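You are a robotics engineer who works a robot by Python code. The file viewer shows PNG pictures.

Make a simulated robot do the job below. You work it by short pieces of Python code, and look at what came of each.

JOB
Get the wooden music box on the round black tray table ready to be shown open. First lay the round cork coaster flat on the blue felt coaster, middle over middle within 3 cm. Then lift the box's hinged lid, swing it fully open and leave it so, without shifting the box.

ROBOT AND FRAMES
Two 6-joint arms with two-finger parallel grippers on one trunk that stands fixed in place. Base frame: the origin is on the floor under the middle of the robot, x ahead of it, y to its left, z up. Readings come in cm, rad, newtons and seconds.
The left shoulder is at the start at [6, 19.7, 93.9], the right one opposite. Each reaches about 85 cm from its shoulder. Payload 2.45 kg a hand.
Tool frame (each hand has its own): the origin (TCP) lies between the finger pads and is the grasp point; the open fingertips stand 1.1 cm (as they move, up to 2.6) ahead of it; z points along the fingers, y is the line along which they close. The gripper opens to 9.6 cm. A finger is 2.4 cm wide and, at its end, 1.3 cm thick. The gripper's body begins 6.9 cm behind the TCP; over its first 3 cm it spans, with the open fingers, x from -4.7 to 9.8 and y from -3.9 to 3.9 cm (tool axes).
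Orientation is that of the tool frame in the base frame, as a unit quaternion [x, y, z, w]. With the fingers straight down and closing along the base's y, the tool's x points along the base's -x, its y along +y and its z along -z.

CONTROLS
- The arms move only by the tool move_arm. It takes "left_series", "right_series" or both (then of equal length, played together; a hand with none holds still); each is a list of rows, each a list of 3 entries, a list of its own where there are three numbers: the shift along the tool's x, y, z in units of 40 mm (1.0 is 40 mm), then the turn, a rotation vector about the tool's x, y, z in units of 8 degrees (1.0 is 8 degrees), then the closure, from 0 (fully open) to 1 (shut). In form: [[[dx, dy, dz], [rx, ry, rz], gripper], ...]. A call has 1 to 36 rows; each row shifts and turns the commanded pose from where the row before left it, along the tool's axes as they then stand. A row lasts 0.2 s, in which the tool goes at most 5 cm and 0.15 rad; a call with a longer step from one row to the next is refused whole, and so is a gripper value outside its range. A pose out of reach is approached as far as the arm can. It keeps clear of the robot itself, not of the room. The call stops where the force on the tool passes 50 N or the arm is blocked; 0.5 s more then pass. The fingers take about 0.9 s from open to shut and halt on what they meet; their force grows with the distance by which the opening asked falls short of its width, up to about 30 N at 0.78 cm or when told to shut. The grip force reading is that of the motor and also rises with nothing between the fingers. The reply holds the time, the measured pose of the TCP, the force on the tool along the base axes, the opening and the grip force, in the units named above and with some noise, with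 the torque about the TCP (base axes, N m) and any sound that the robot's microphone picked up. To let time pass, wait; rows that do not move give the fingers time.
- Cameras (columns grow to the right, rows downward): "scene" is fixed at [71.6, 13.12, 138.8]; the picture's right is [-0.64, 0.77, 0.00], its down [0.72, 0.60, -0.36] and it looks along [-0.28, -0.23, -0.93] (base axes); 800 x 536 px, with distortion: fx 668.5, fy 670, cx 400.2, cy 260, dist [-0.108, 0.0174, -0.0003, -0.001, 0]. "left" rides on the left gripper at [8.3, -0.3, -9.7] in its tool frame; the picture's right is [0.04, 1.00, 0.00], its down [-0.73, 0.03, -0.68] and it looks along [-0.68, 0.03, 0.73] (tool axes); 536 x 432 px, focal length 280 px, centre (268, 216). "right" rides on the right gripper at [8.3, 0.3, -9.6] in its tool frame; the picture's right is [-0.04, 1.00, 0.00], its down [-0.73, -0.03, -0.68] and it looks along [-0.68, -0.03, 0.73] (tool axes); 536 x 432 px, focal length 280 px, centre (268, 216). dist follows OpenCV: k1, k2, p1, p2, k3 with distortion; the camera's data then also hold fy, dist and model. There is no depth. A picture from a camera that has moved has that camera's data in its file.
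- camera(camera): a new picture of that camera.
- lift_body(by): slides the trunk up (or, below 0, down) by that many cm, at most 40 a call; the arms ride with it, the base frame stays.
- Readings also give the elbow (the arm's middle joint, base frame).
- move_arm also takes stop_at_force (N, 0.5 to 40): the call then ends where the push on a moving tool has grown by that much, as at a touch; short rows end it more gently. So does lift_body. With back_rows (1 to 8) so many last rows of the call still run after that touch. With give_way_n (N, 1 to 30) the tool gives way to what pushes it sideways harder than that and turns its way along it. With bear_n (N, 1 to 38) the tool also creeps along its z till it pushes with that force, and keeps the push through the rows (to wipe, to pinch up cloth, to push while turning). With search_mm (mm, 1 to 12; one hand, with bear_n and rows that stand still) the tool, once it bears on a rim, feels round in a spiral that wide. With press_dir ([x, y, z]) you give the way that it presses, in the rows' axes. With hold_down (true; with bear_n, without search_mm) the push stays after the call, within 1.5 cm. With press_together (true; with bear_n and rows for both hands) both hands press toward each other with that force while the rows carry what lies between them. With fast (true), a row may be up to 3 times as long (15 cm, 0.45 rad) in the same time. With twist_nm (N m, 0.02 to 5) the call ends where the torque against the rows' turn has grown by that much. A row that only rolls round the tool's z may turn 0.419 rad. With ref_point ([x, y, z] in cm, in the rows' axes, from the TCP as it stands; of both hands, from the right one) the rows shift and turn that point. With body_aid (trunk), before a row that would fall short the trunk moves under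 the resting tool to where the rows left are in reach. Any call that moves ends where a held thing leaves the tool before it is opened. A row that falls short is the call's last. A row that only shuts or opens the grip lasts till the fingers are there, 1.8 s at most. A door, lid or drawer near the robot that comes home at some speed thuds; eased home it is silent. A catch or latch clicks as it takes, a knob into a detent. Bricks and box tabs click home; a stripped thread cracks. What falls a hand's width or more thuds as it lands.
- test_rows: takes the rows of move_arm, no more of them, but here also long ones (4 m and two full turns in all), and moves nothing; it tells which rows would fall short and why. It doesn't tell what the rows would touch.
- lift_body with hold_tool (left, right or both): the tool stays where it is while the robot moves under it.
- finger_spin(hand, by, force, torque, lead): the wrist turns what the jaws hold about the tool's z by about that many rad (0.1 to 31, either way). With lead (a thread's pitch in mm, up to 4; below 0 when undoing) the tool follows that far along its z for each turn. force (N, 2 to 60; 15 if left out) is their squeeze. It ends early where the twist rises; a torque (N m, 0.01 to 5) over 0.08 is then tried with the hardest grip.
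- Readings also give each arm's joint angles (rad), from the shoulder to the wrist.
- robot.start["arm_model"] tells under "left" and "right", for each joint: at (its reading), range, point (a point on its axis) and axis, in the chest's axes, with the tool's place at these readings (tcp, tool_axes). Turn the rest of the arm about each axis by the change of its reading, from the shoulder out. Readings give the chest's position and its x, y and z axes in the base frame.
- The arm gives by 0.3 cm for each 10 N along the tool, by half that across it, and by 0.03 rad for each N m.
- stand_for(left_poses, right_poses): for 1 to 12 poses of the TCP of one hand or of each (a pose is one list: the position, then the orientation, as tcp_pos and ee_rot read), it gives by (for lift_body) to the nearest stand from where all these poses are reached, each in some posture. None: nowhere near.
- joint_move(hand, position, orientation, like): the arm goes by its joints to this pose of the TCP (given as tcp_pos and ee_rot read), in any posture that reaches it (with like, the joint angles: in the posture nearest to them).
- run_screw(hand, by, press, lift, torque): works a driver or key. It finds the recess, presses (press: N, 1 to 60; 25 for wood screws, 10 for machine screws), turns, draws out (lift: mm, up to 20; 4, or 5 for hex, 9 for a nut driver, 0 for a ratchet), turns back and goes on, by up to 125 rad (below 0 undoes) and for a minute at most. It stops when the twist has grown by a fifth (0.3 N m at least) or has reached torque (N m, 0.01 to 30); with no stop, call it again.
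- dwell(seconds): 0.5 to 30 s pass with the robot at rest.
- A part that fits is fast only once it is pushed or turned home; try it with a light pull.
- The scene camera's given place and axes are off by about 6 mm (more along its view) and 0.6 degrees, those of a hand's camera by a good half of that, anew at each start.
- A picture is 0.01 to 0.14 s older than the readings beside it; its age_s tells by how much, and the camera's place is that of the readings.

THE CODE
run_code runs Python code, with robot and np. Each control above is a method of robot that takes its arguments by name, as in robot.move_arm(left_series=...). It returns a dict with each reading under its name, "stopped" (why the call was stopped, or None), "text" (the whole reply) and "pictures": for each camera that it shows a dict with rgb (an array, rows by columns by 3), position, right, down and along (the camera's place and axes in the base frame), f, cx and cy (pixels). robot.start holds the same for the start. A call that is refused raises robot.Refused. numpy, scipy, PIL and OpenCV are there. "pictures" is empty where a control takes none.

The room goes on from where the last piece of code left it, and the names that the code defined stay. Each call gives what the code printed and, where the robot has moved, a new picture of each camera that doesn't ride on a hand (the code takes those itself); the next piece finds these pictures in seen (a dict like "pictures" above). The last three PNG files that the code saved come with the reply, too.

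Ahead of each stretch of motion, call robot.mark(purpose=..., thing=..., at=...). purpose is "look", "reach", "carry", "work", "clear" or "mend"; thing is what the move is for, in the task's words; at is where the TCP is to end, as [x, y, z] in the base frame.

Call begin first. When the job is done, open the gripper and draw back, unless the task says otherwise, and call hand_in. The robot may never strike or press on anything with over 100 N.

Request:
begin()

```text
The code runs in /workdir/runs/start0.
time_s: 0.0
left_tcp_pos: [48.45, 21.14, 85.81]
left_ee_rot: [0.001, 1.0, 0.001, 0.0]
left_ft_force: [-0.4, -0.1, -0.1]
left_moment: [0.0, 0.01, -0.02]
left_width: 9.59
left_gripper_force: 0.1
left_joint angles: [-0.073, 0.468, 0.0, 1.785, -0.429, 0.96, 0.335]
left_elbow: [24.2, 28.08, 120.8]
right_tcp_pos: [58.39, -20.8, 85.81]
right_ee_rot: [0.001, 1.0, 0.0, 0.0]
right_ft_force: [0.5, 1.0, -0.5]
right_moment: [-0.01, -0.01, -0.05]
right_width: 9.59
right_gripper_force: 0.1
right_joint angles: [-0.068, 0.747, 0.0, 1.272, -0.379, 1.175, 0.225]
right_elbow: [31.29, -25.56, 115.06]
trunk travel left (down, up): [-41.4, 17.6]
chest position: [-0.14, -0.14, 94.71]
chest axes: [[1.0, 0.0002, 0.0007], [-0.0002, 1.0, 0.0005], [-0.0007, -0.0005, 1.0]]
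at 0 s; pictures: scene
```

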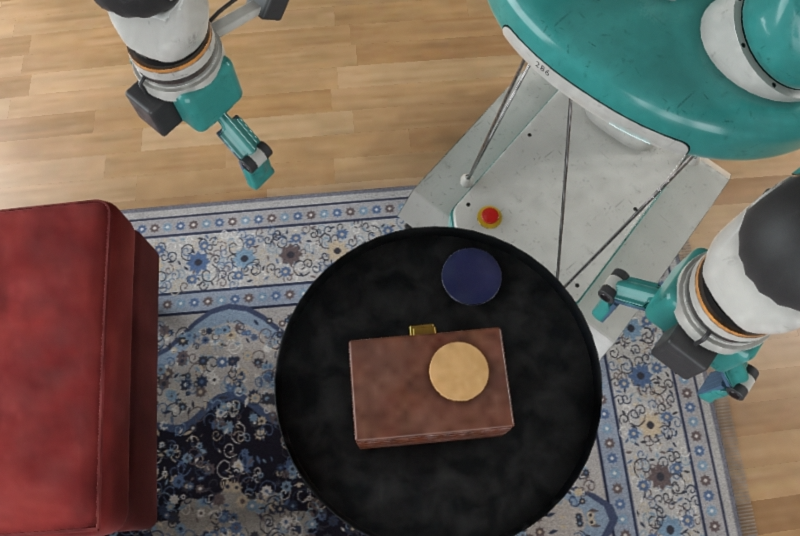

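```python
import numpy as np, cv2
from PIL import Image
print(robot.start.keys())
P={}
for c in ['scene','left','right']:
    r=robot.camera(camera=c)
    p=r['pictures'][c]; P[c]=p
    print(c,{k:v for k,v in p.items() if k!='rgb'})
    im=Image.fromarray(p['rgb']); im.resize((im.width*2,im.height*2),Image.LANCZOS).save(f'{c}0.png')
print(robot.start['arm_model'])
```

```text
dict_keys(['stopped', 'text', 'time_s', 'left_tcp_pos', 'left_ee_rot', 'left_ft_force', 'left_moment', 'left_width', 'left_gripper_force', 'left_joint angles', 'left_elbow', 'right_tcp_pos', 'right_ee_rot', 'right_ft_force', 'right_moment', 'right_width', 'right_gripper_force', 'right_joint angles', 'right_elbow', 'trunk travel left (down, up)', 'chest position', 'chest axes', 'pictures', 'arm_model'])
scene {'position': array([ 71.6 ,  13.12, 138.8 ]), 'right': array([-0.6386,  0.7696,  0.    ]), 'down': array([ 0.7186,  0.5962, -0.358 ]), 'along': array([-0.2755, -0.2286, -0.9337]), 'f': 668.5, 'cx': 400.2, 'cy': 260.0, 'fy': 670.0, 'dist': array([-0.108 ,  0.0174, -0.0003, -0.001 ,  0.    ]), 'model': 'radial', 'age_s': 0.12}
left {'position': array([40.16, 21.  , 95.54]), 'right': array([-4.080e-02,  9.992e-01,  2.000e-04]), 'down': array([0.733 , 0.0299, 0.6796]), 'along': array([ 0.679 ,  0.0279, -0.7336]), 'f': 280.5, 'cx': 268.0, 'cy': 216.0, 'age_s': 0.033}
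right {'position': array([ 49.95, -20.43,  95.5 ]), 'right': array([3.890e-02, 9.992e-01, 9.000e-04]), 'down': array([ 0.733 , -0.0292,  0.6796]), 'along': array([ 0.6792, -0.0258, -0.7336]), 'f': 280.5, 'cx': 268.0, 'cy': 216.0, 'age_s': 0.029}
{'left': {'at': [-0.0733, 0.46792, 0.0, 1.7853, -0.43005, 0.96063, 0.3351], 'range': [[-2.25147, 2.25147], [-1.46608, 2.05949], [0.0, 0.0], [0.03491, 2.56563], [-2.86234, 2.86234], [-2.00713, 2.00713], [-3.00197, 3.00197]], 'point': [[6.05, 14.33, -15.51], [6.06, 19.76, -0.66], [10.59, 22.53, 7.87], [24.3, 28.22, 26.35], [33.6, 26.55, 23.76], [48.6, 21.31, 12.64], [48.59, 21.3, 5.64]], 'axis': [[0.0006, 0.3434, 0.9392], [0.073, 0.9367, -0.3425], [0.0, 0.0, 0.0], [0.073, 0.9367, -0.3425], [-0.7735, 0.2699, 0.5734], [0.3289, 0.9444, -0.001], [0.0009, 0.0007, 1.0]], 'slides': [False, False, False, False, False, False, False], 'tcp': [48.58, 21.29, -9.52], 'tool_axes': [[-1.0, 0.0, 0.0009], [0.0, 1.0, -0.0007], [-0.0009, -0.0007, -1.0]]}, 'right': {'at': [-0.06842, 0.74752, 0.0, 1.27182, -0.37943, 1.17426, 0.22532], 'range': [[-2.25147, 2.25147], [-1.46608, 2.05949], [0.0, 0.0], [0.03491, 2.56563], [-2.86234, 2.86234], [-2.00713, 2.00713], [-3.00197, 3.00197]], 'point': [[6.05, -14.26, -15.49], [6.06, -19.67, -0.64], [12.88, -21.76, 6.44], [31.38, -25.63, 20.74], [41.12, -24.74, 20.25], [58.55, -20.74, 12.74], [58.55, -20.74, 5.74]], 'axis': [[-0.0006, 0.3425, -0.9396], [-0.0681, 0.9373, 0.3417], [0.0, 0.0, 0.0], [-0.0681, 0.9373, 0.3417], [0.8987, 0.2064, -0.387], [-0.2237, 0.9747, 0.0002], [-0.0009, 0.0001, -1.0]], 'slides': [False, False, False, False, False, False, False], 'tcp': [58.53, -20.74, -9.42], 'tool_axes': [[-1.0, -0.0004, 0.0009], [-0.0004, 1.0, 0.0001], [-0.0009, 0.0001, -1.0]]}}
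at 0 s; pictures: scene0.png, left0.png, right0.png
```

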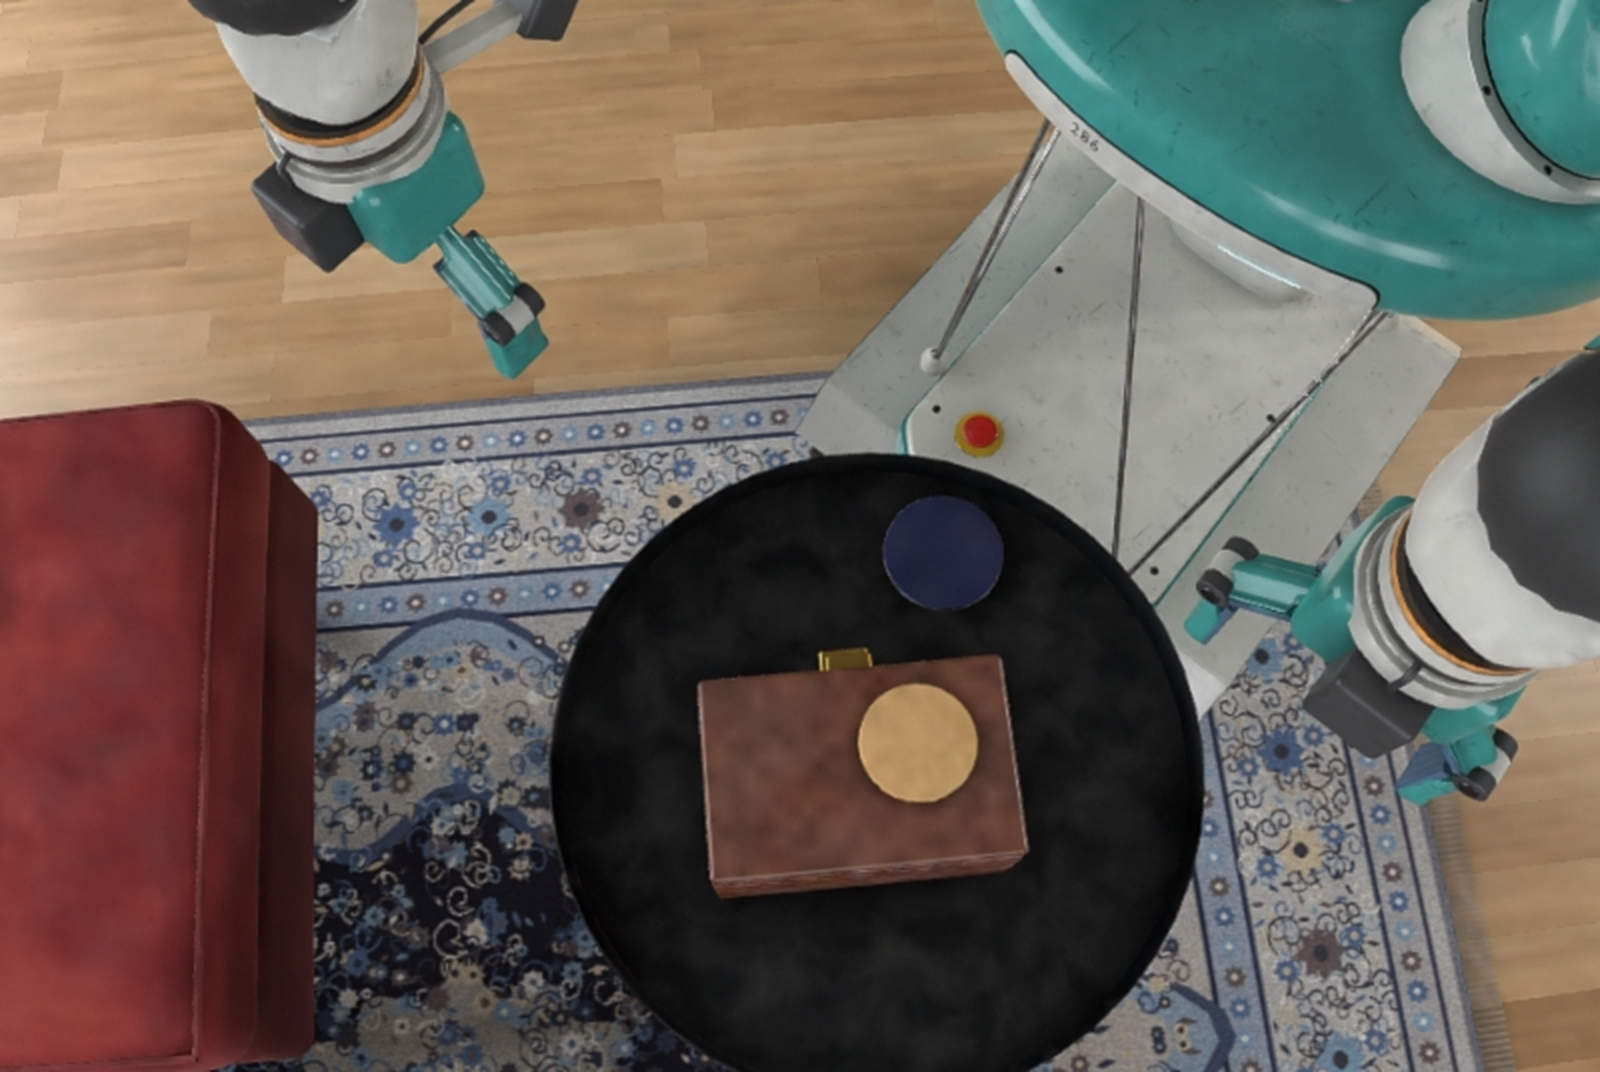

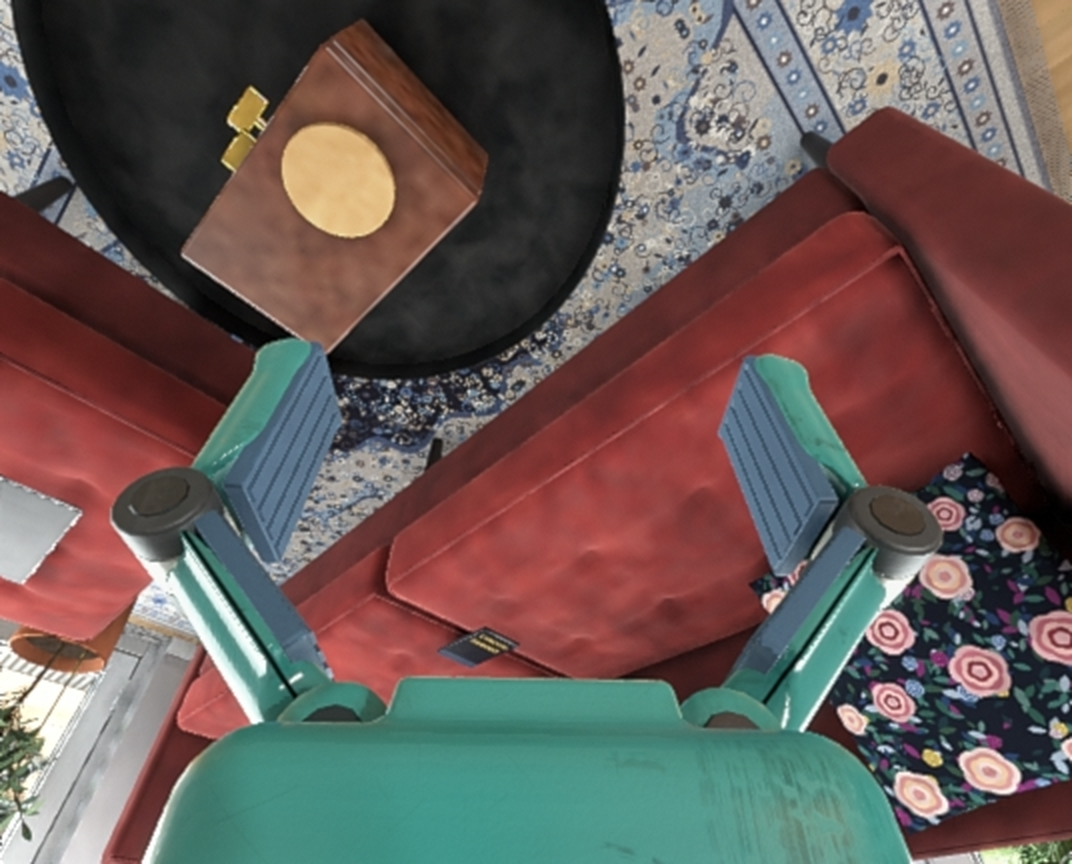

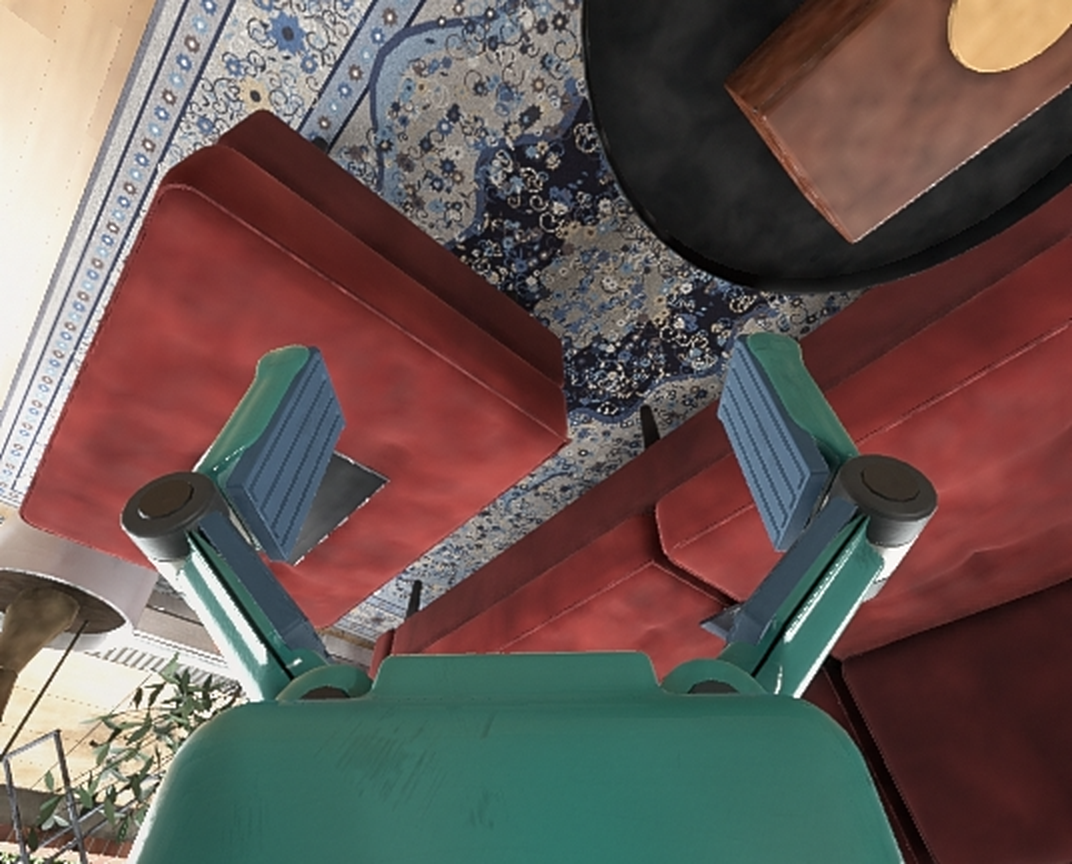

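```python
def crop(p,x0,y0,x1,y1,s,name,gamma=1.0,grid=20):
    a=p['rgb'][y0:y1,x0:x1].astype(float)/255
    a=(a**gamma*255).astype(np.uint8)
    a=cv2.resize(a,None,fx=s,fy=s,interpolation=cv2.INTER_CUBIC)
    a=np.ascontiguousarray(a)
    if grid:
        for x in range((x0//grid+1)*grid,x1,grid):
            X=int((x-x0+0.5)*s); cv2.line(a,(X,0),(X,8),(0,255,0),1); cv2.putText(a,str(x),(X-12,22),0,0.4,(0,255,0),1)
        for y in range((y0//grid+1)*grid,y1,grid):
            Y=int((y-y0+0.5)*s); cv2.line(a,(0,Y),(8,Y),(0,255,0),1); cv2.putText(a,str(y),(10,Y+4),0,0.4,(0,255,0),1)
    Image.fromarray(a).save(name)
crop(P['scene'],330,230,540,470,5,'a.png',0.7)
crop(P['left'],70,0,270,200,6,'b.png',0.7)
crop(P['right'],336,0,536,160,6,'c.png',0.7)
```

```text
at 0 s; pictures: a.png, b.png, c.png
```

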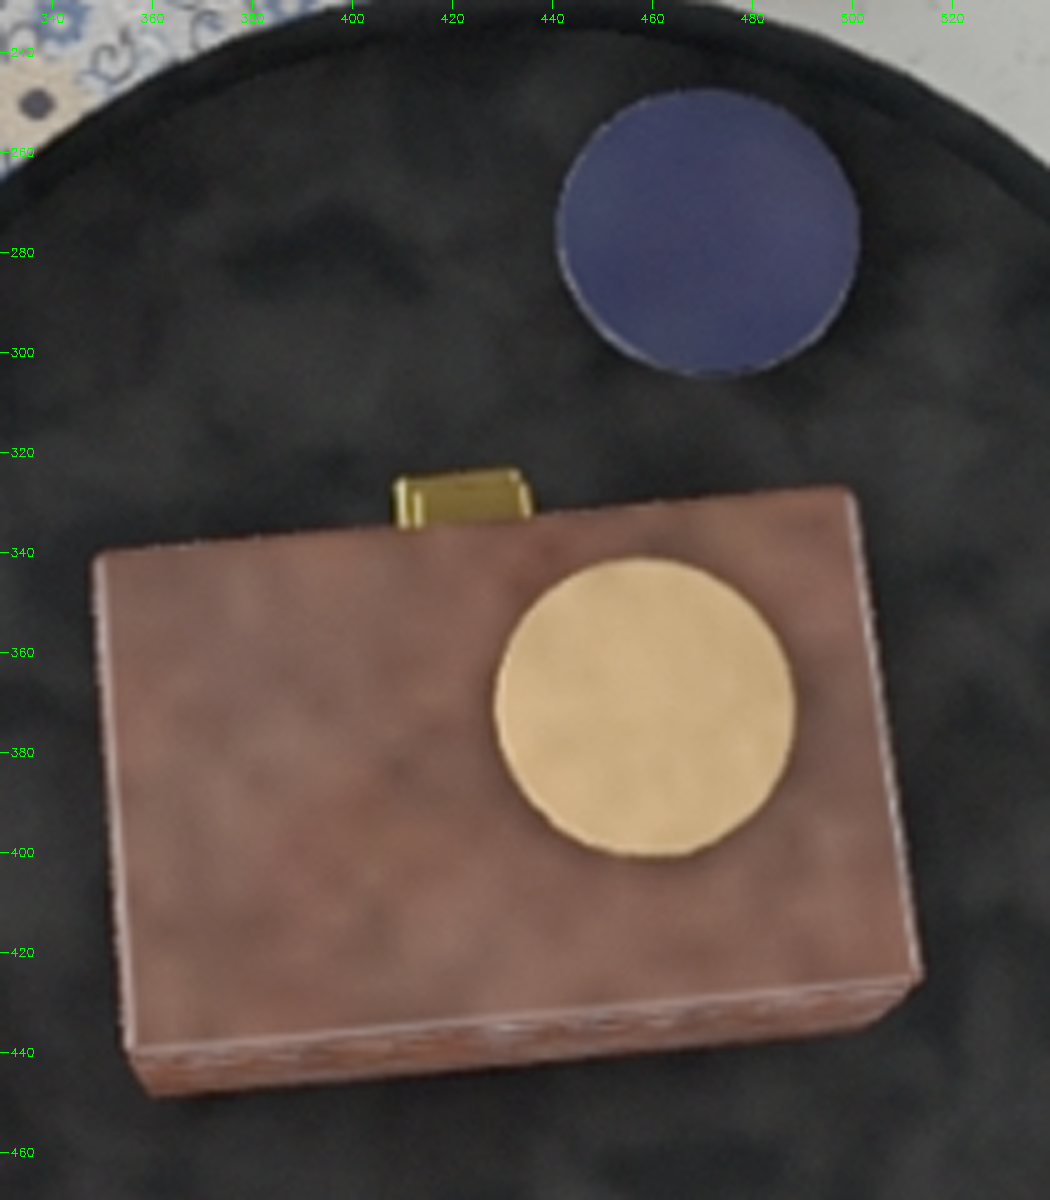

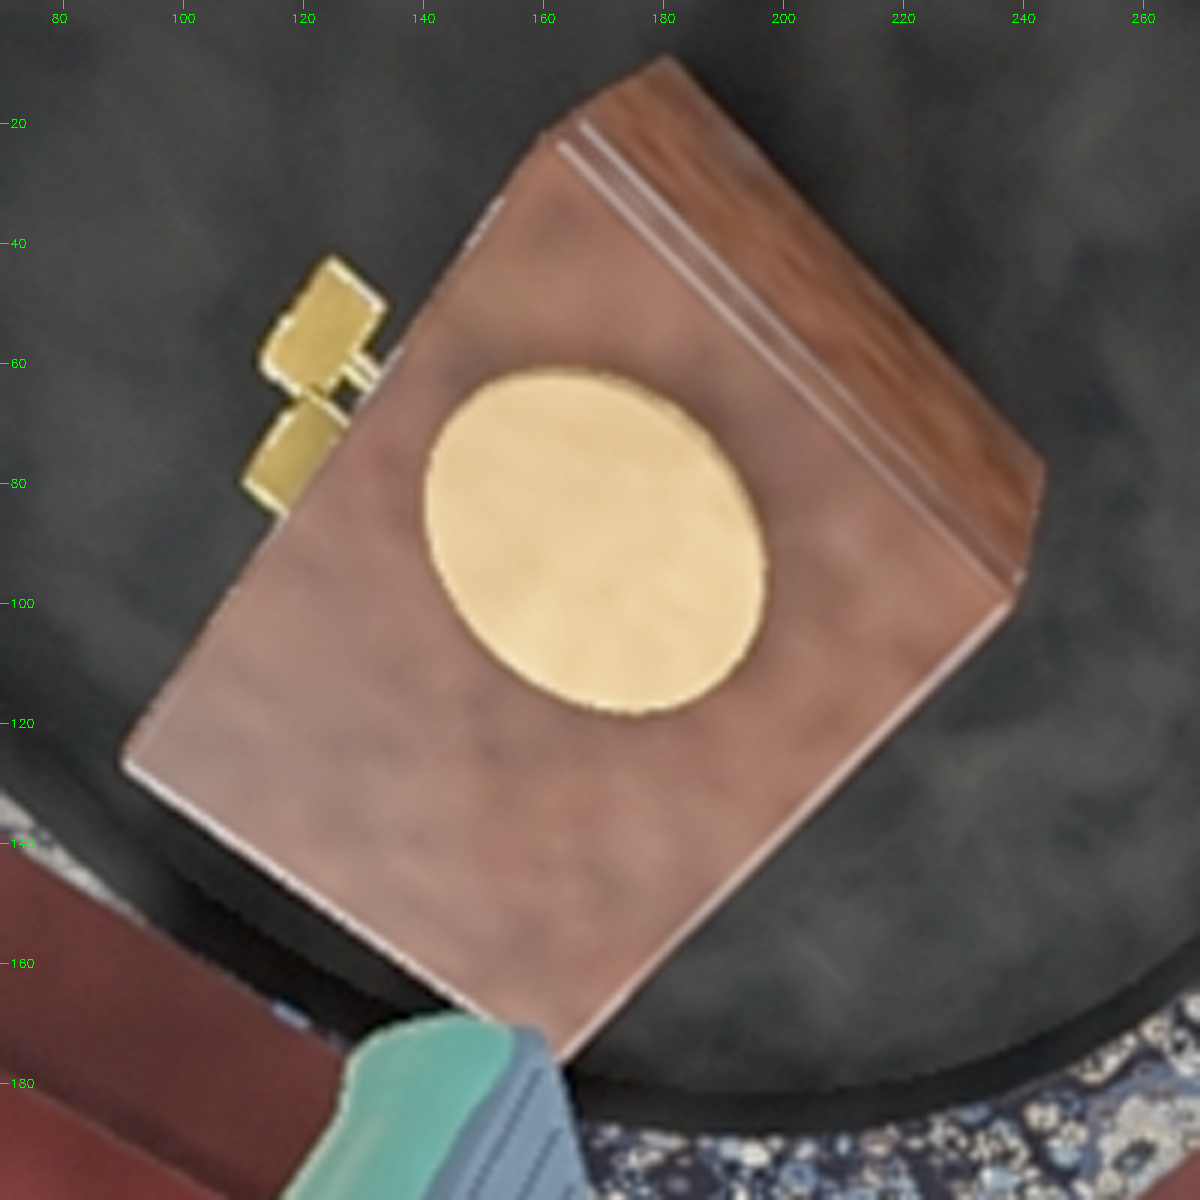

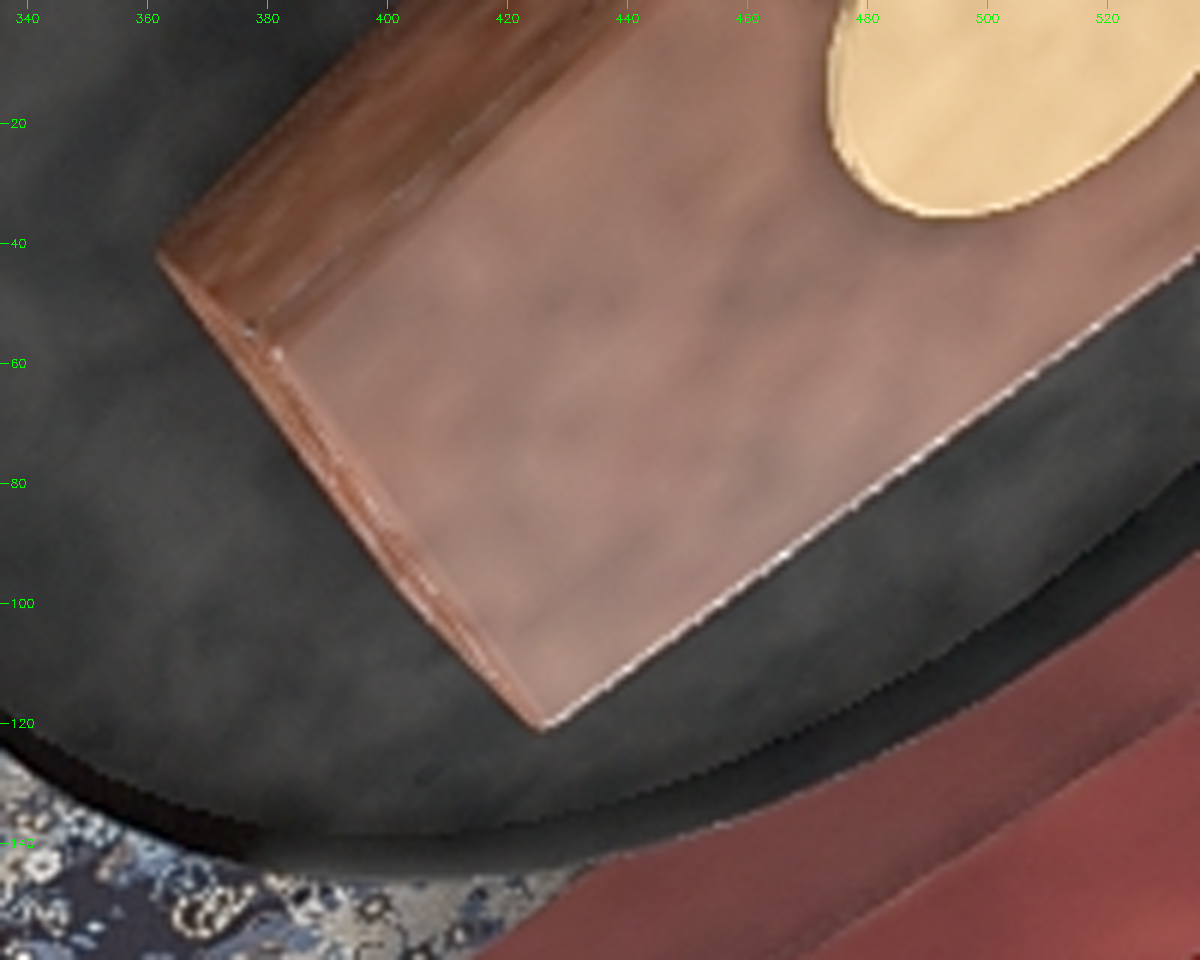

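```python
from scipy.spatial.transform import Rotation as Rot
np.set_printoptions(precision=2,suppress=True)
def ray(p,u,v):
    if 'dist' in p:
        K=np.array([[p['f'],0,p['cx']],[0,p['fy'],p['cy']],[0,0,1]])
        x,y=cv2.undistortPoints(np.array([[[u,v]]],float),K,p['dist'])[0,0]
    else: x,y=(u-p['cx'])/p['f'],(v-p['cy'])/p['f']
    d=p['along']+x*p['right']+y*p['down']; return np.array(p['position'],float),d/np.linalg.norm(d)
def proj(p,X):
    d=np.array(X,float)-p['position']; x=d@p['right']/(d@p['along']); y=d@p['down']/(d@p['along'])
    if 'dist' in p:
        k1,k2,p1,p2,k3=p['dist']; r2=x*x+y*y; k=1+k1*r2+k2*r2*r2
        x,y=x*k+2*p1*x*y+p2*(r2+2*x*x), y*k+p1*(r2+2*y*y)+2*p2*x*y
    return np.array([p['cx']+p['f']*x,p['cy']+p.get('fy',p['f'])*y]).T
def tri(*obs):
    A=np.zeros((3,3));b=np.zeros(3);rs=[]
    for p,u,v in obs:
        o,d=ray(p,u,v);M=np.eye(3)-np.outer(d,d);A+=M;b+=M@o;rs.append((o,M))
    X=np.linalg.solve(A,b); return X,np.array([np.linalg.norm(M@(X-o)) for o,M in rs])
def onz(p,u,v,z):
    o,d=ray(p,u,v);return o+d*(z-o[2])/d[2]
S,L,R=P['scene'],P['left'],P['right']
def s(x,y):return (S,330+x/5-.5,230+y/5-.5)
def l(x,y):return (L,70+x/6-.5,y/6-.5)
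def r_(x,y):return (R,336+x/6-.5,y/6-.5)
pts={'A front-right':(s(94,553),l(120,765),r_(277,352)),
'B front-left':(s(852,486),l(548,135)),
'C back-left':(s(921,975),l(1014,603)),
'D back-right':(s(128,1050),l(555,1068),r_(543,730)),
'cork':(s(645,707),l(595,543)),
'tab1':(s(395,478),l(243,483)),
'tab2':(s(521,468),l(308,393)),
'Cbot':(s(872,1024),l(1047,465)),
}
for k,v in pts.items(): print(k,*tri(*v))
```

```text
A front-right [60.09 -5.66 54.83] [0.51 0.37 0.38]
B front-left [46.21  8.67 56.32] [0.14 0.14]
C back-left [54.9  17.4  56.11] [0.13 0.13]
D back-right [69.06  3.25 54.66] [0.56 0.5  0.46]
cork [53.97  8.02 56.05] [0.08 0.08]
tab1 [53.29 -0.51 54.68] [0.42 0.42]
tab2 [51.15  1.92 55.39] [0.39 0.39]
Cbot [54.82 17.59 46.33] [0.08 0.08]
at 0 s; pictures: none, as the robot has not moved
```

```python
from scipy.optimize import least_squares
from scipy.ndimage import map_coordinates
def fitc(X):
    X=np.array(X)[:,:2];A=np.c_[2*X,np.ones(len(X))];q=np.linalg.lstsq(A,(X**2).sum(1),rcond=None)[0];r=np.sqrt(q[2]+q[0]**2+q[1]**2);return q[:2],r,np.std(np.linalg.norm(X-q[:2],axis=1))
def radial_edges(p,c,r0,r1,w,angs=np.arange(0,360,6)):
    im=p['rgb'].astype(float)@np.array(w,float);out=[]
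    for a in np.radians(angs):
        rr=np.arange(r0,r1,0.1);u=c[0]+rr*np.cos(a);v=c[1]+rr*np.sin(a)
        g=map_coordinates(im,[v,u],order=1,mode='nearest');g=np.convolve(g,np.ones(9)/9,'same');d=-np.gradient(g);d[:6]=0;d[-6:]=0
        i=np.argmax(d);out.append((u[i],v[i]))
    return np.array(out)
ecS=radial_edges(S,(458.5,371),24,35,(1,1,0)); ecL=radial_edges(L,(168.7,90),20,36,(1,1,0)); ebS=radial_edges(S,(471,276),24,34,(0,0,1))
for z in (55.5,56,56.5):
    print(z,fitc([onz(S,*e,z) for e in ecS]),fitc([onz(L,*e,z) for e in ecL]))
for z in (45.5,46.5): print('blue',z,fitc([onz(S,*e,z) for e in ebS]))
rim=[(275.5,385),(290,318),(340,259),(432,226.5),(520,252),(580,315),(601.5,390),(580,472),(530,527),(300,474)]
for z in (47,48,49):print('rim',z,fitc([onz(S,*e,z) for e in rim]), fitc([onz(L,*e,z) for e in [(312,60),(300,117),(260,170),(200,188),(100,156),(40,98),(8,20)]]),fitc([onz(R,*e,z) for e in [(291,20),(305,85),(336,121),(410,146),(470,134)]]))
```

```text
55.5 (array([53.79,  7.89]), np.float64(3.7669752154871667), np.float64(0.026079458522149546)) (array([54.4 ,  7.94]), np.float64(3.784107610224306), np.float64(0.05922577133767366))
56 (array([53.9 ,  7.92]), np.float64(3.7443643198354963), np.float64(0.0259229191552704)) (array([54.22,  8.11]), np.float64(3.736853519187066), np.float64(0.05848618877851217))
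56.5 (array([54.01,  7.96]), np.float64(3.72175342418462), np.float64(0.025766379788390636)) (array([54.04,  8.27]), np.float64(3.6895994281504447), np.float64(0.05774660621935007))
blue 45.5 (array([39.26, -0.05]), np.float64(4.517374328118805), np.float64(0.05799311478190375))
blue 46.5 (array([39.6 ,  0.09]), np.float64(4.468956596841981), np.float64(0.05737153798899157))
rim 47 (array([54.6,  5.9]), np.float64(22.655046312678476), np.float64(0.12036829077207387)) (array([54.91,  5.72]), np.float64(22.775040769136368), np.float64(0.17898160196930193)) (array([54.  ,  6.09]), np.float64(23.753075084507483), np.float64(0.1708014953770479))
rim 48 (array([54.78,  5.97]), np.float64(22.408259315808397), np.float64(0.11905708934754136)) (array([54.6 ,  6.03]), np.float64(22.305839269978293), np.float64(0.17529430073384006)) (array([53.92,  5.54]), np.float64(23.263320959053964), np.float64(0.16727981505999498))
rim 49 (array([54.97,  6.05]), np.float64(22.16147231893836), np.float64(0.11774588792300864)) (array([54.3 ,  6.35]), np.float64(21.83663777082018), np.float64(0.1716069994983783)) (array([53.84,  5.  ]), np.float64(22.77356683360031), np.float64(0.16375813474294584))
at 0 s; pictures: none, as the robot has not moved
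```

```python
from scipy.spatial.transform import Slerp
last=robot.camera(camera='left')
def pose(h='left',r=None):
    r=r or last
    return np.array(r[h+'_tcp_pos'],float),Rot.from_quat(r[h+'_ee_rot'])
def rows_from(p0,R0,way):
    rows=[]
    for p,Rr,g in way:
        rows.append([list(map(float,R0.inv().apply(np.array(p)-p0)/4)),list(map(float,np.degrees((R0.inv()*Rr).as_rotvec())/8)),float(g)])
        p0,R0=np.array(p,float),Rr
    return rows
def ease(n):
    t=np.arange(1,n+1)/n; return 0.5*t+0.5*(3*t*t-2*t**3) if n<4 else 0.15*t+0.85*(3*t*t-2*t**3)
def line(p0,R0,p1,R1,g0,g1,n):
    sl=Slerp([0,1],Rot.concatenate([R0,R1]))
    return [(p0+(np.array(p1)-p0)*t,sl(min(t,1)),g0+(g1-g0)*min(t,1)) for t in ease(n)]
G=lambda w:float(np.clip(1-w/9.6,0,1))
DOWN=Rot.from_quat([0,1,0,0])
yaw=lambda a:Rot.from_euler('z',a,degrees=True)*DOWN
def show(r,h='left'):
    print('stopped',r['stopped'],'t',r['time_s'],{k[len(h)+1:]:r[k] for k in r if k.startswith(h)}, r.get('chest position'))
def snap(c,name,s=2,gamma=0.8):
    p=robot.camera(camera=c)['pictures'][c]; crop(p,0,0,p['rgb'].shape[1],p['rgb'].shape[0],s,name,gamma,grid=50); return p
print([k for k in last])
last=robot.start
p0,R0=pose()
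way=line(p0,R0,[54.1,8.0,64],yaw(0),0,G(8.6),11)
rows=rows_from(p0,R0,way)
t=robot.test_rows(left_series=rows_from(p0,R0,way+[([54.1,8,57],yaw(0),0.1),([39.5,0,62],yaw(20),0.1),([39.5,0,48],yaw(20),0.1)]));print(t['text'])
robot.mark(purpose='reach',thing='round cork coaster',at=[54.1,8.0,57.5])
last=robot.move_arm(left_series=rows);show(last)
L1=snap('left','a.png')
```

```text
['stopped', 'text', 'taken', 'pictures']
every row is in reach
stopped None t 3.4 {'tcp_pos': [54.27, 8.23, 63.82], 'ee_rot': [-0.001, 1.0, -0.003, 0.0], 'ft_force': [0.5, -0.4, 0.5], 'moment': [-0.01, -0.04, -0.02], 'width': 8.59, 'gripper_force': 0.1, 'joint angles': [-0.157, 1.129, 0.0, 1.499, -0.578, 0.653, 0.648], 'elbow': [37.63, 18.85, 106.09], "joints allow a turn about the tool's z of": [3.665, -2.269]} [-0.12, -0.13, 94.71]
at 3 s; pictures: scene, a.png
```

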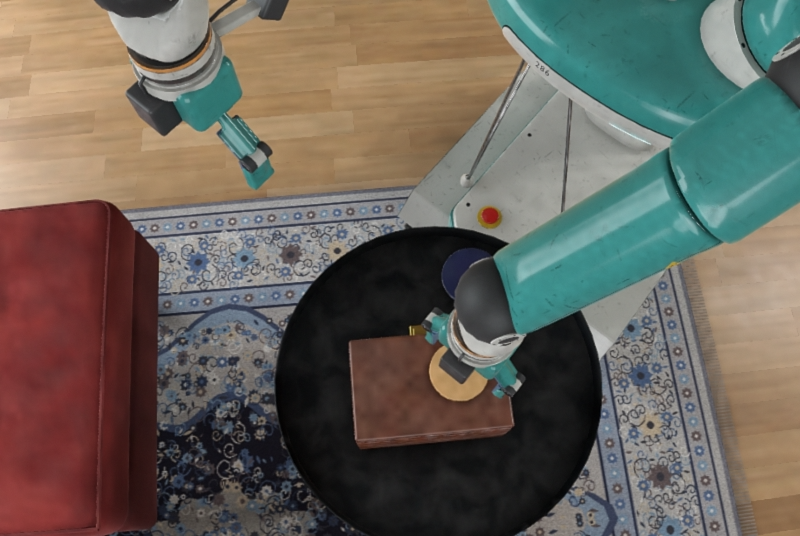

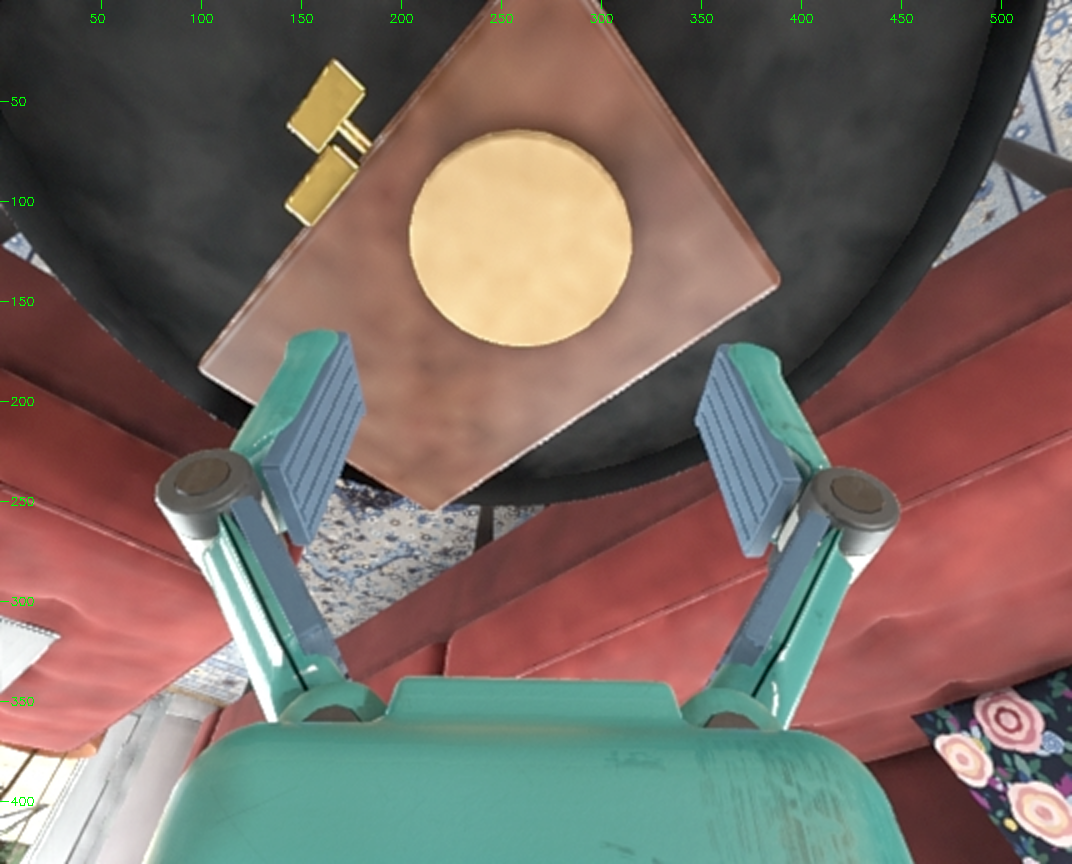

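```python
crop(L1,90,0,400,270,4,'a.png',0.9)
crop(L1,130,15,210,125,10,'b.png',0.9,10)
crop(L1,195,55,325,185,8,'c.png',1.6,10)
print({k:v for k,v in L1.items() if k!='rgb'})
pose1=pose()
```

```text
{'position': array([45.92,  8.05, 73.5 ]), 'right': array([-0.04,  1.  , -0.01]), 'down': array([0.73, 0.04, 0.68]), 'along': array([ 0.68,  0.02, -0.73]), 'f': 280.5, 'cx': 268.0, 'cy': 216.0, 'age_s': 0.029}
at 3 s; pictures: a.png, b.png, c.png
```

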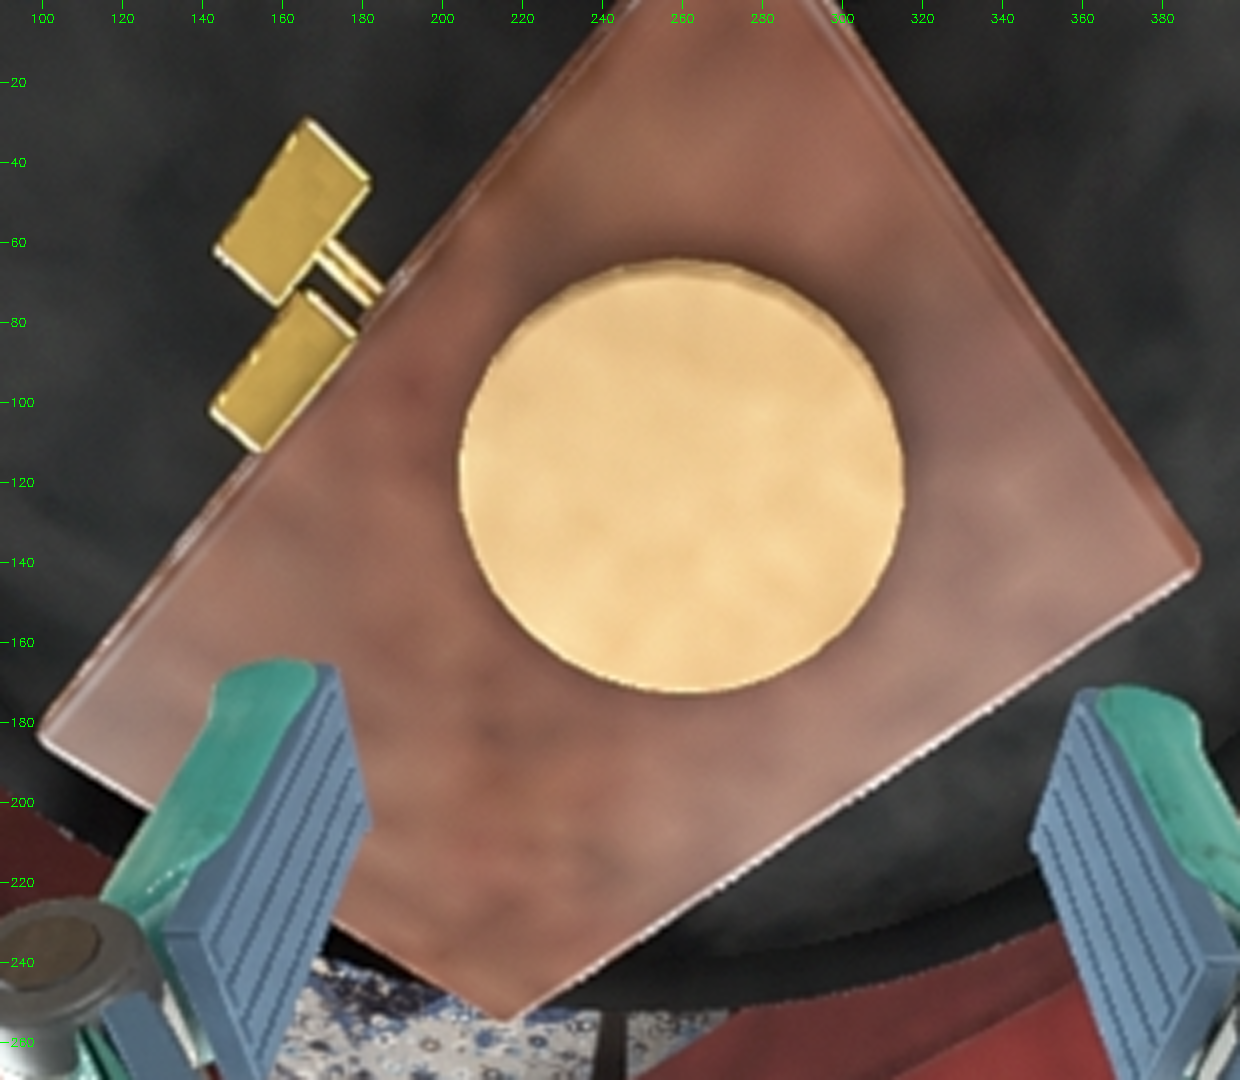

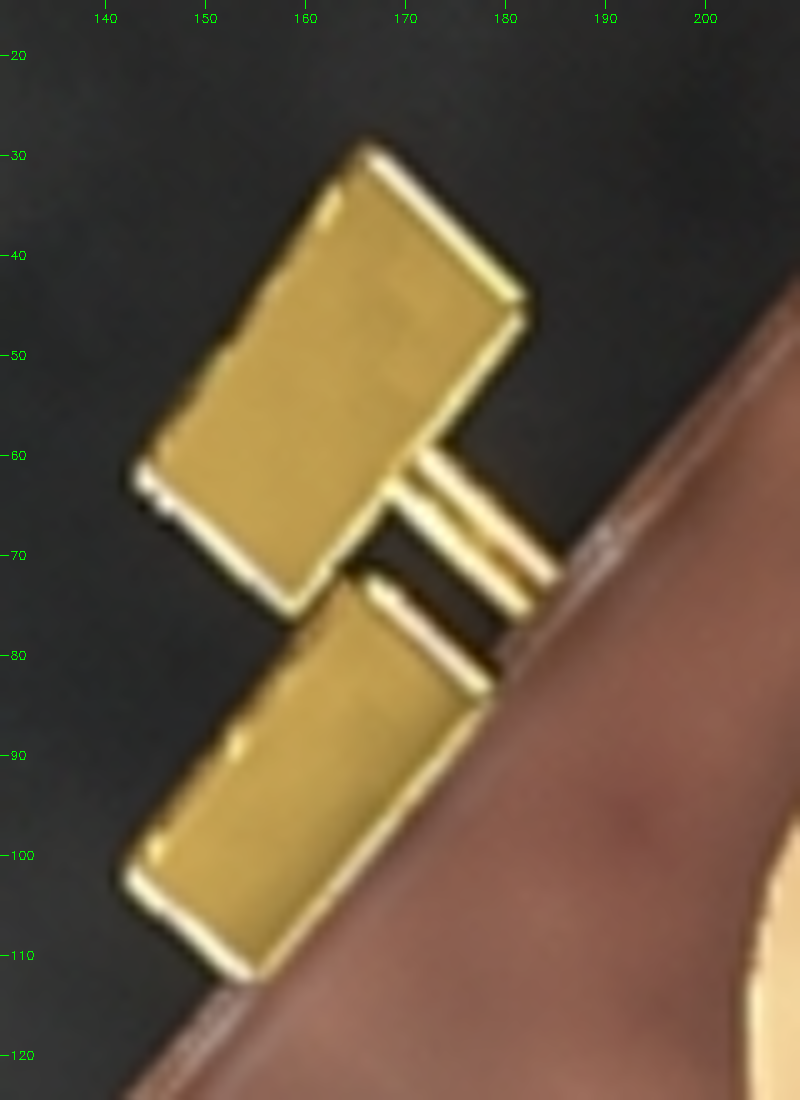

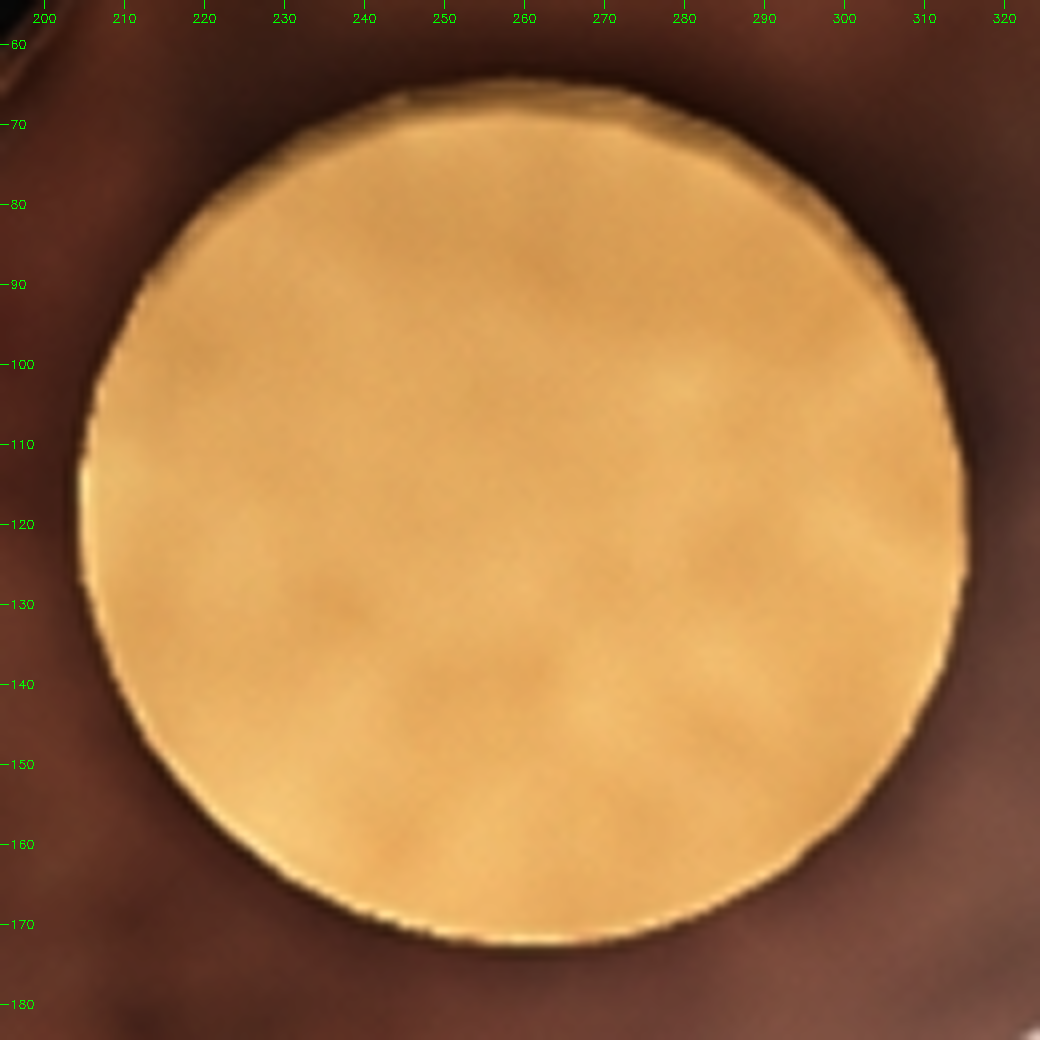

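```python
def adj(p,d):
    q=dict(p);B=np.c_[p['right'],p['down'],p['along']];q['position']=p['position']+B@d[:3];B2=B@Rot.from_rotvec(d[3:]).as_matrix();q['right'],q['down'],q['along']=B2.T;return q
def l1(x,y):return (L1,90+x/4-.5,y/4-.5)
def l1b(x,y):return (L1,130+x/10-.5,15+y/10-.5)
names=['cx','cy','a','W','D','zt','zb','tw','td','tz','kw','k0','k1','kz','ox','oy','oz','orad','tip1','pw']
x0=np.array([57.5,6,0.79,10,6.25,55.5,46,1.5,1.4,55,1.6,2,3.8,50,54,8,56.3,3.75,1.5,1.1])
def boxpt(m,n_,t_,z):
    n=np.array([np.cos(m['a']),np.sin(m['a']),0]);t=np.array([-n[1],n[0],0]);return np.array([m['cx'],m['cy'],z])+n*n_+t*t_
F={'A':lambda m:boxpt(m,-m['D'],-m['W'],m['zt']-.1),'B':lambda m:boxpt(m,-m['D'],m['W'],m['zt']-.1),'C':lambda m:boxpt(m,m['D'],m['W'],m['zt']-.1),'D':lambda m:boxpt(m,m['D'],-m['W'],m['zt']-.1),
'Ab':lambda m:boxpt(m,-m['D'],-m['W'],m['zb']+.1),'Bb':lambda m:boxpt(m,-m['D'],m['W'],m['zb']+.1),'Cb':lambda m:boxpt(m,m['D'],m['W'],m['zb']+.1),'Db':lambda m:boxpt(m,m['D'],-m['W'],m['zb']+.1),
't1':lambda m:boxpt(m,-m['D']-m['td'],-m['tw'],m['tz']),'t2':lambda m:boxpt(m,-m['D']-m['td'],m['tw'],m['tz']),'t3':lambda m:boxpt(m,-m['D'],m['tw'],m['tz']),'t4':lambda m:boxpt(m,-m['D'],-m['tw'],m['tz']),
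'k1':lambda m:boxpt(m,-m['D']-m['k1'],-m['kw'],m['kz']),'k2':lambda m:boxpt(m,-m['D']-m['k1'],m['kw'],m['kz']),'k3':lambda m:boxpt(m,-m['D']-m['k0'],m['kw'],m['kz']),'k4':lambda m:boxpt(m,-m['D']-m['k0'],-m['kw'],m['kz'])}
obs=[('A',s(94,553)),('A',l(120,765)),('A',r_(277,352)),('B',s(852,486)),('B',l(548,135)),('C',s(921,975)),('C',l(1014,603)),('D',s(128,1050)),('D',r_(543,732)),('D',l1(510,1023)),('A',l1(37,738)),('C',l1(1203,572)),
('Cb',s(872,1024)),('Cb',l(1047,465)),('Bb',l(668,53)),('Ab',r_(154,252)),('Db',s(150,1097)),
('t1',l(243,483)),('t2',l(308,393)),('t1',l1b(120,880)),('t2',l1b(350,562)),('t3',l1b(498,690)),('t4',l1b(255,990)),
('k1',l(255,360)),('k2',l(330,254)),('k3',l(389,305)),('k1',l1b(130,480)),('k2',l1b(365,138)),('k3',l1b(533,305)),('k4',l1b(293,622))]
ecL1=radial_edges(L1,(260,120),46,62,(1,1,0),np.arange(-15,200,6))
circ=[(S,ecS[::3]),(L,ecL[5:35:2]),(L1,np.r_[ecL1,[[259,68.3]]*3])]
camof=lambda p:0 if 'dist' in p else (2 if p is R else 1)
pose0=pose('left',robot.start)
fing=[(L,pose0,9.59,None,[(1,-1,320/2,343/2),(-1,-1,341/2,421/2),(1,1,745/2,356/2),(-1,1,718/2,431/2)]),(L1,pose1,8.59,'tip1',[(1,-1,90+336/4,665/4),(-1,-1,90+372/4,824/4),(1,1,90+1080/4,689/4),(-1,1,90+1030/4,843/4)])]
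extra=lambda m:[]
def res(x):
    m=dict(zip(names,x));d=x[len(names):].reshape(3,6);o=[]
    for k,(p,u,v) in obs:o+=list((proj(adj(p,d[camof(p)]),F[k](m))-[u,v])/0.8)
    for p,E in circ:
        q=adj(p,d[camof(p)])
        for e in E:o.append((np.linalg.norm(onz(q,*e,m['oz'])[:2]-[m['ox'],m['oy']])-m['orad'])/(np.linalg.norm(q['position']-[54,8,56])/q['f']*1.2))
    for p,(tp,tR),w,tk,cs in fing:
        for sx,sy,u,v in cs:o+=list((proj(adj(p,d[1]),tp+tR.apply([sx*m['pw'],sy*w/2,m[tk] if tk else 1.1]))-[u-.5,v-.5])/1.5)
    o+=list(d[0]/[.5,.5,1,.01,.01,.01])+list(d[1]/[.35,.35,.5,.006,.006,.006])+list(d[2]/[.35,.35,.5,.006,.006,.006])+extra(m)
    return np.array(o)
sol=least_squares(res,np.r_[x0,np.zeros(18)],loss='soft_l1')
sd=np.sqrt(np.diag(np.linalg.inv(sol.jac.T@sol.jac)))
M=dict(zip(names,sol.x));DC=sol.x[len(names):].reshape(3,6)
for k,v,e in zip(names,sol.x,sd):print(k,round(v,3),round(e,2))
print(DC*[1,1,1,57,57,57]);print(res(sol.x)[:2*len(obs)].reshape(-1,2).T, res(sol.x)[-34:])
q=adj(L1,DC[1])
for th in (.6,.8,1,1.2): print(th,np.linalg.norm(onz(q,259,64.1,M['oz']-th)[:2]-[M['ox'],M['oy']]))
```

```text
cx 57.95 0.12
cy 5.698 0.05
a 0.785 0.0
W 9.922 0.07
D 6.44 0.05
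zt 54.289 0.19
zb 43.718 0.36
tw 1.489 0.04
td 1.123 0.05
tz 53.484 0.21
kw 1.723 0.04
k0 1.414 0.05
k1 2.936 0.05
kz 48.031 0.26
ox 54.54 0.1
oy 7.65 0.04
oz 54.735 0.18
orad 3.794 0.03
tip1 1.653 0.08
pw 1.188 0.03
[[-0.13  0.29 -0.15 -0.18 -0.39  0.03]
 [ 0.   -0.27  0.14 -0.12 -0.26  0.19]
 [-0.1   0.1  -0.16  0.02  0.08  0.02]]
[[ 0.05  0.14 -1.23 -0.24  0.02  0.15  0.22  0.11  0.61 -1.07 -0.84 -0.15
  -1.92 -0.8  -0.49  0.31  1.19  0.23 -0.38 -0.3   0.86  0.41  0.45  1.01
  -0.61 -0.9  -0.1   0.37  0.22 -0.1 ]
 [-0.17 -0.39  0.24 -0.72 -1.2   1.31 -0.28  1.73  0.32  1.04 -0.12 -1.74
   0.37 -0.1   0.85 -0.57 -0.73 -0.03 -1.2  -0.3   0.32  1.04  0.44  0.71
   0.45  0.64 -0.51 -0.47 -0.14  0.14]] [-0.7  -0.52 -0.51 -0.03 -0.39 -0.2  -0.31  0.36  0.89  0.34  0.69 -0.11
  0.01  0.27  0.58 -0.12 -0.26  0.59 -0.15 -0.32 -0.69  0.05  0.   -0.78
  0.28 -0.35 -0.77  0.57 -0.27  0.28 -0.32  0.07  0.24  0.05]
0.6 3.8113171809116784
0.8 3.7600251520071932
1 3.7087484509296478
1.2 3.6574877223514473
at 3 s; pictures: none, as the robot has not moved
```

```python
p0,R0=pose()
robot.mark(purpose='reach',thing='round cork coaster',at=[54.54,7.65,56.2])
last=robot.move_arm(left_series=rows_from(p0,R0,line(p0,R0,[54.54,7.65,56.8],yaw(0),G(8.6),G(8.6),5)));show(last)
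L2=snap('left','a.png');pose2=pose()
q=adj(L2,DC[1]);c=proj(q,[M['ox'],M['oy'],M['oz']]);print(c)
ecL2=radial_edges(L2,c,45,100,(1,1,0),np.r_[np.arange(40,140,6),np.arange(200,340,6)])
print([round(float(np.linalg.norm(onz(q,*e,M['oz'])[:2]-[M['ox'],M['oy']])),2) for e in ecL2])
```

```text
stopped None t 4.7 {'tcp_pos': [54.56, 7.56, 56.84], 'ee_rot': [-0.001, 1.0, 0.004, 0.0], 'ft_force': [0.1, -0.4, -0.6], 'moment': [-0.02, 0.03, -0.03], 'width': 8.59, 'gripper_force': 0.1, 'joint angles': [-0.126, 1.309, 0.0, 1.382, -0.658, 0.6, 0.703], 'elbow': [39.18, 17.52, 100.26], "joints allow a turn about the tool's z of": [3.665, -2.269]} [-0.13, -0.14, 94.71]
[266.52 185.11]
[3.92, 7.12, 7.2, 7.36, 7.62, 7.89, 8.31, 8.82, 3.9, 3.91, 3.85, 3.91, 3.91, 3.87, 3.86, 3.86, 3.86, 3.77, 3.81, 3.82, 3.84, 3.86, 3.89, 3.9, 3.93, 3.94, 3.94, 3.95, 3.96, 3.96, 3.94, 3.96, 3.95, 3.95, 3.96, 3.95, 3.95, 3.93, 3.91, 3.89, 3.9]
at 5 s; pictures: scene, a.png
```

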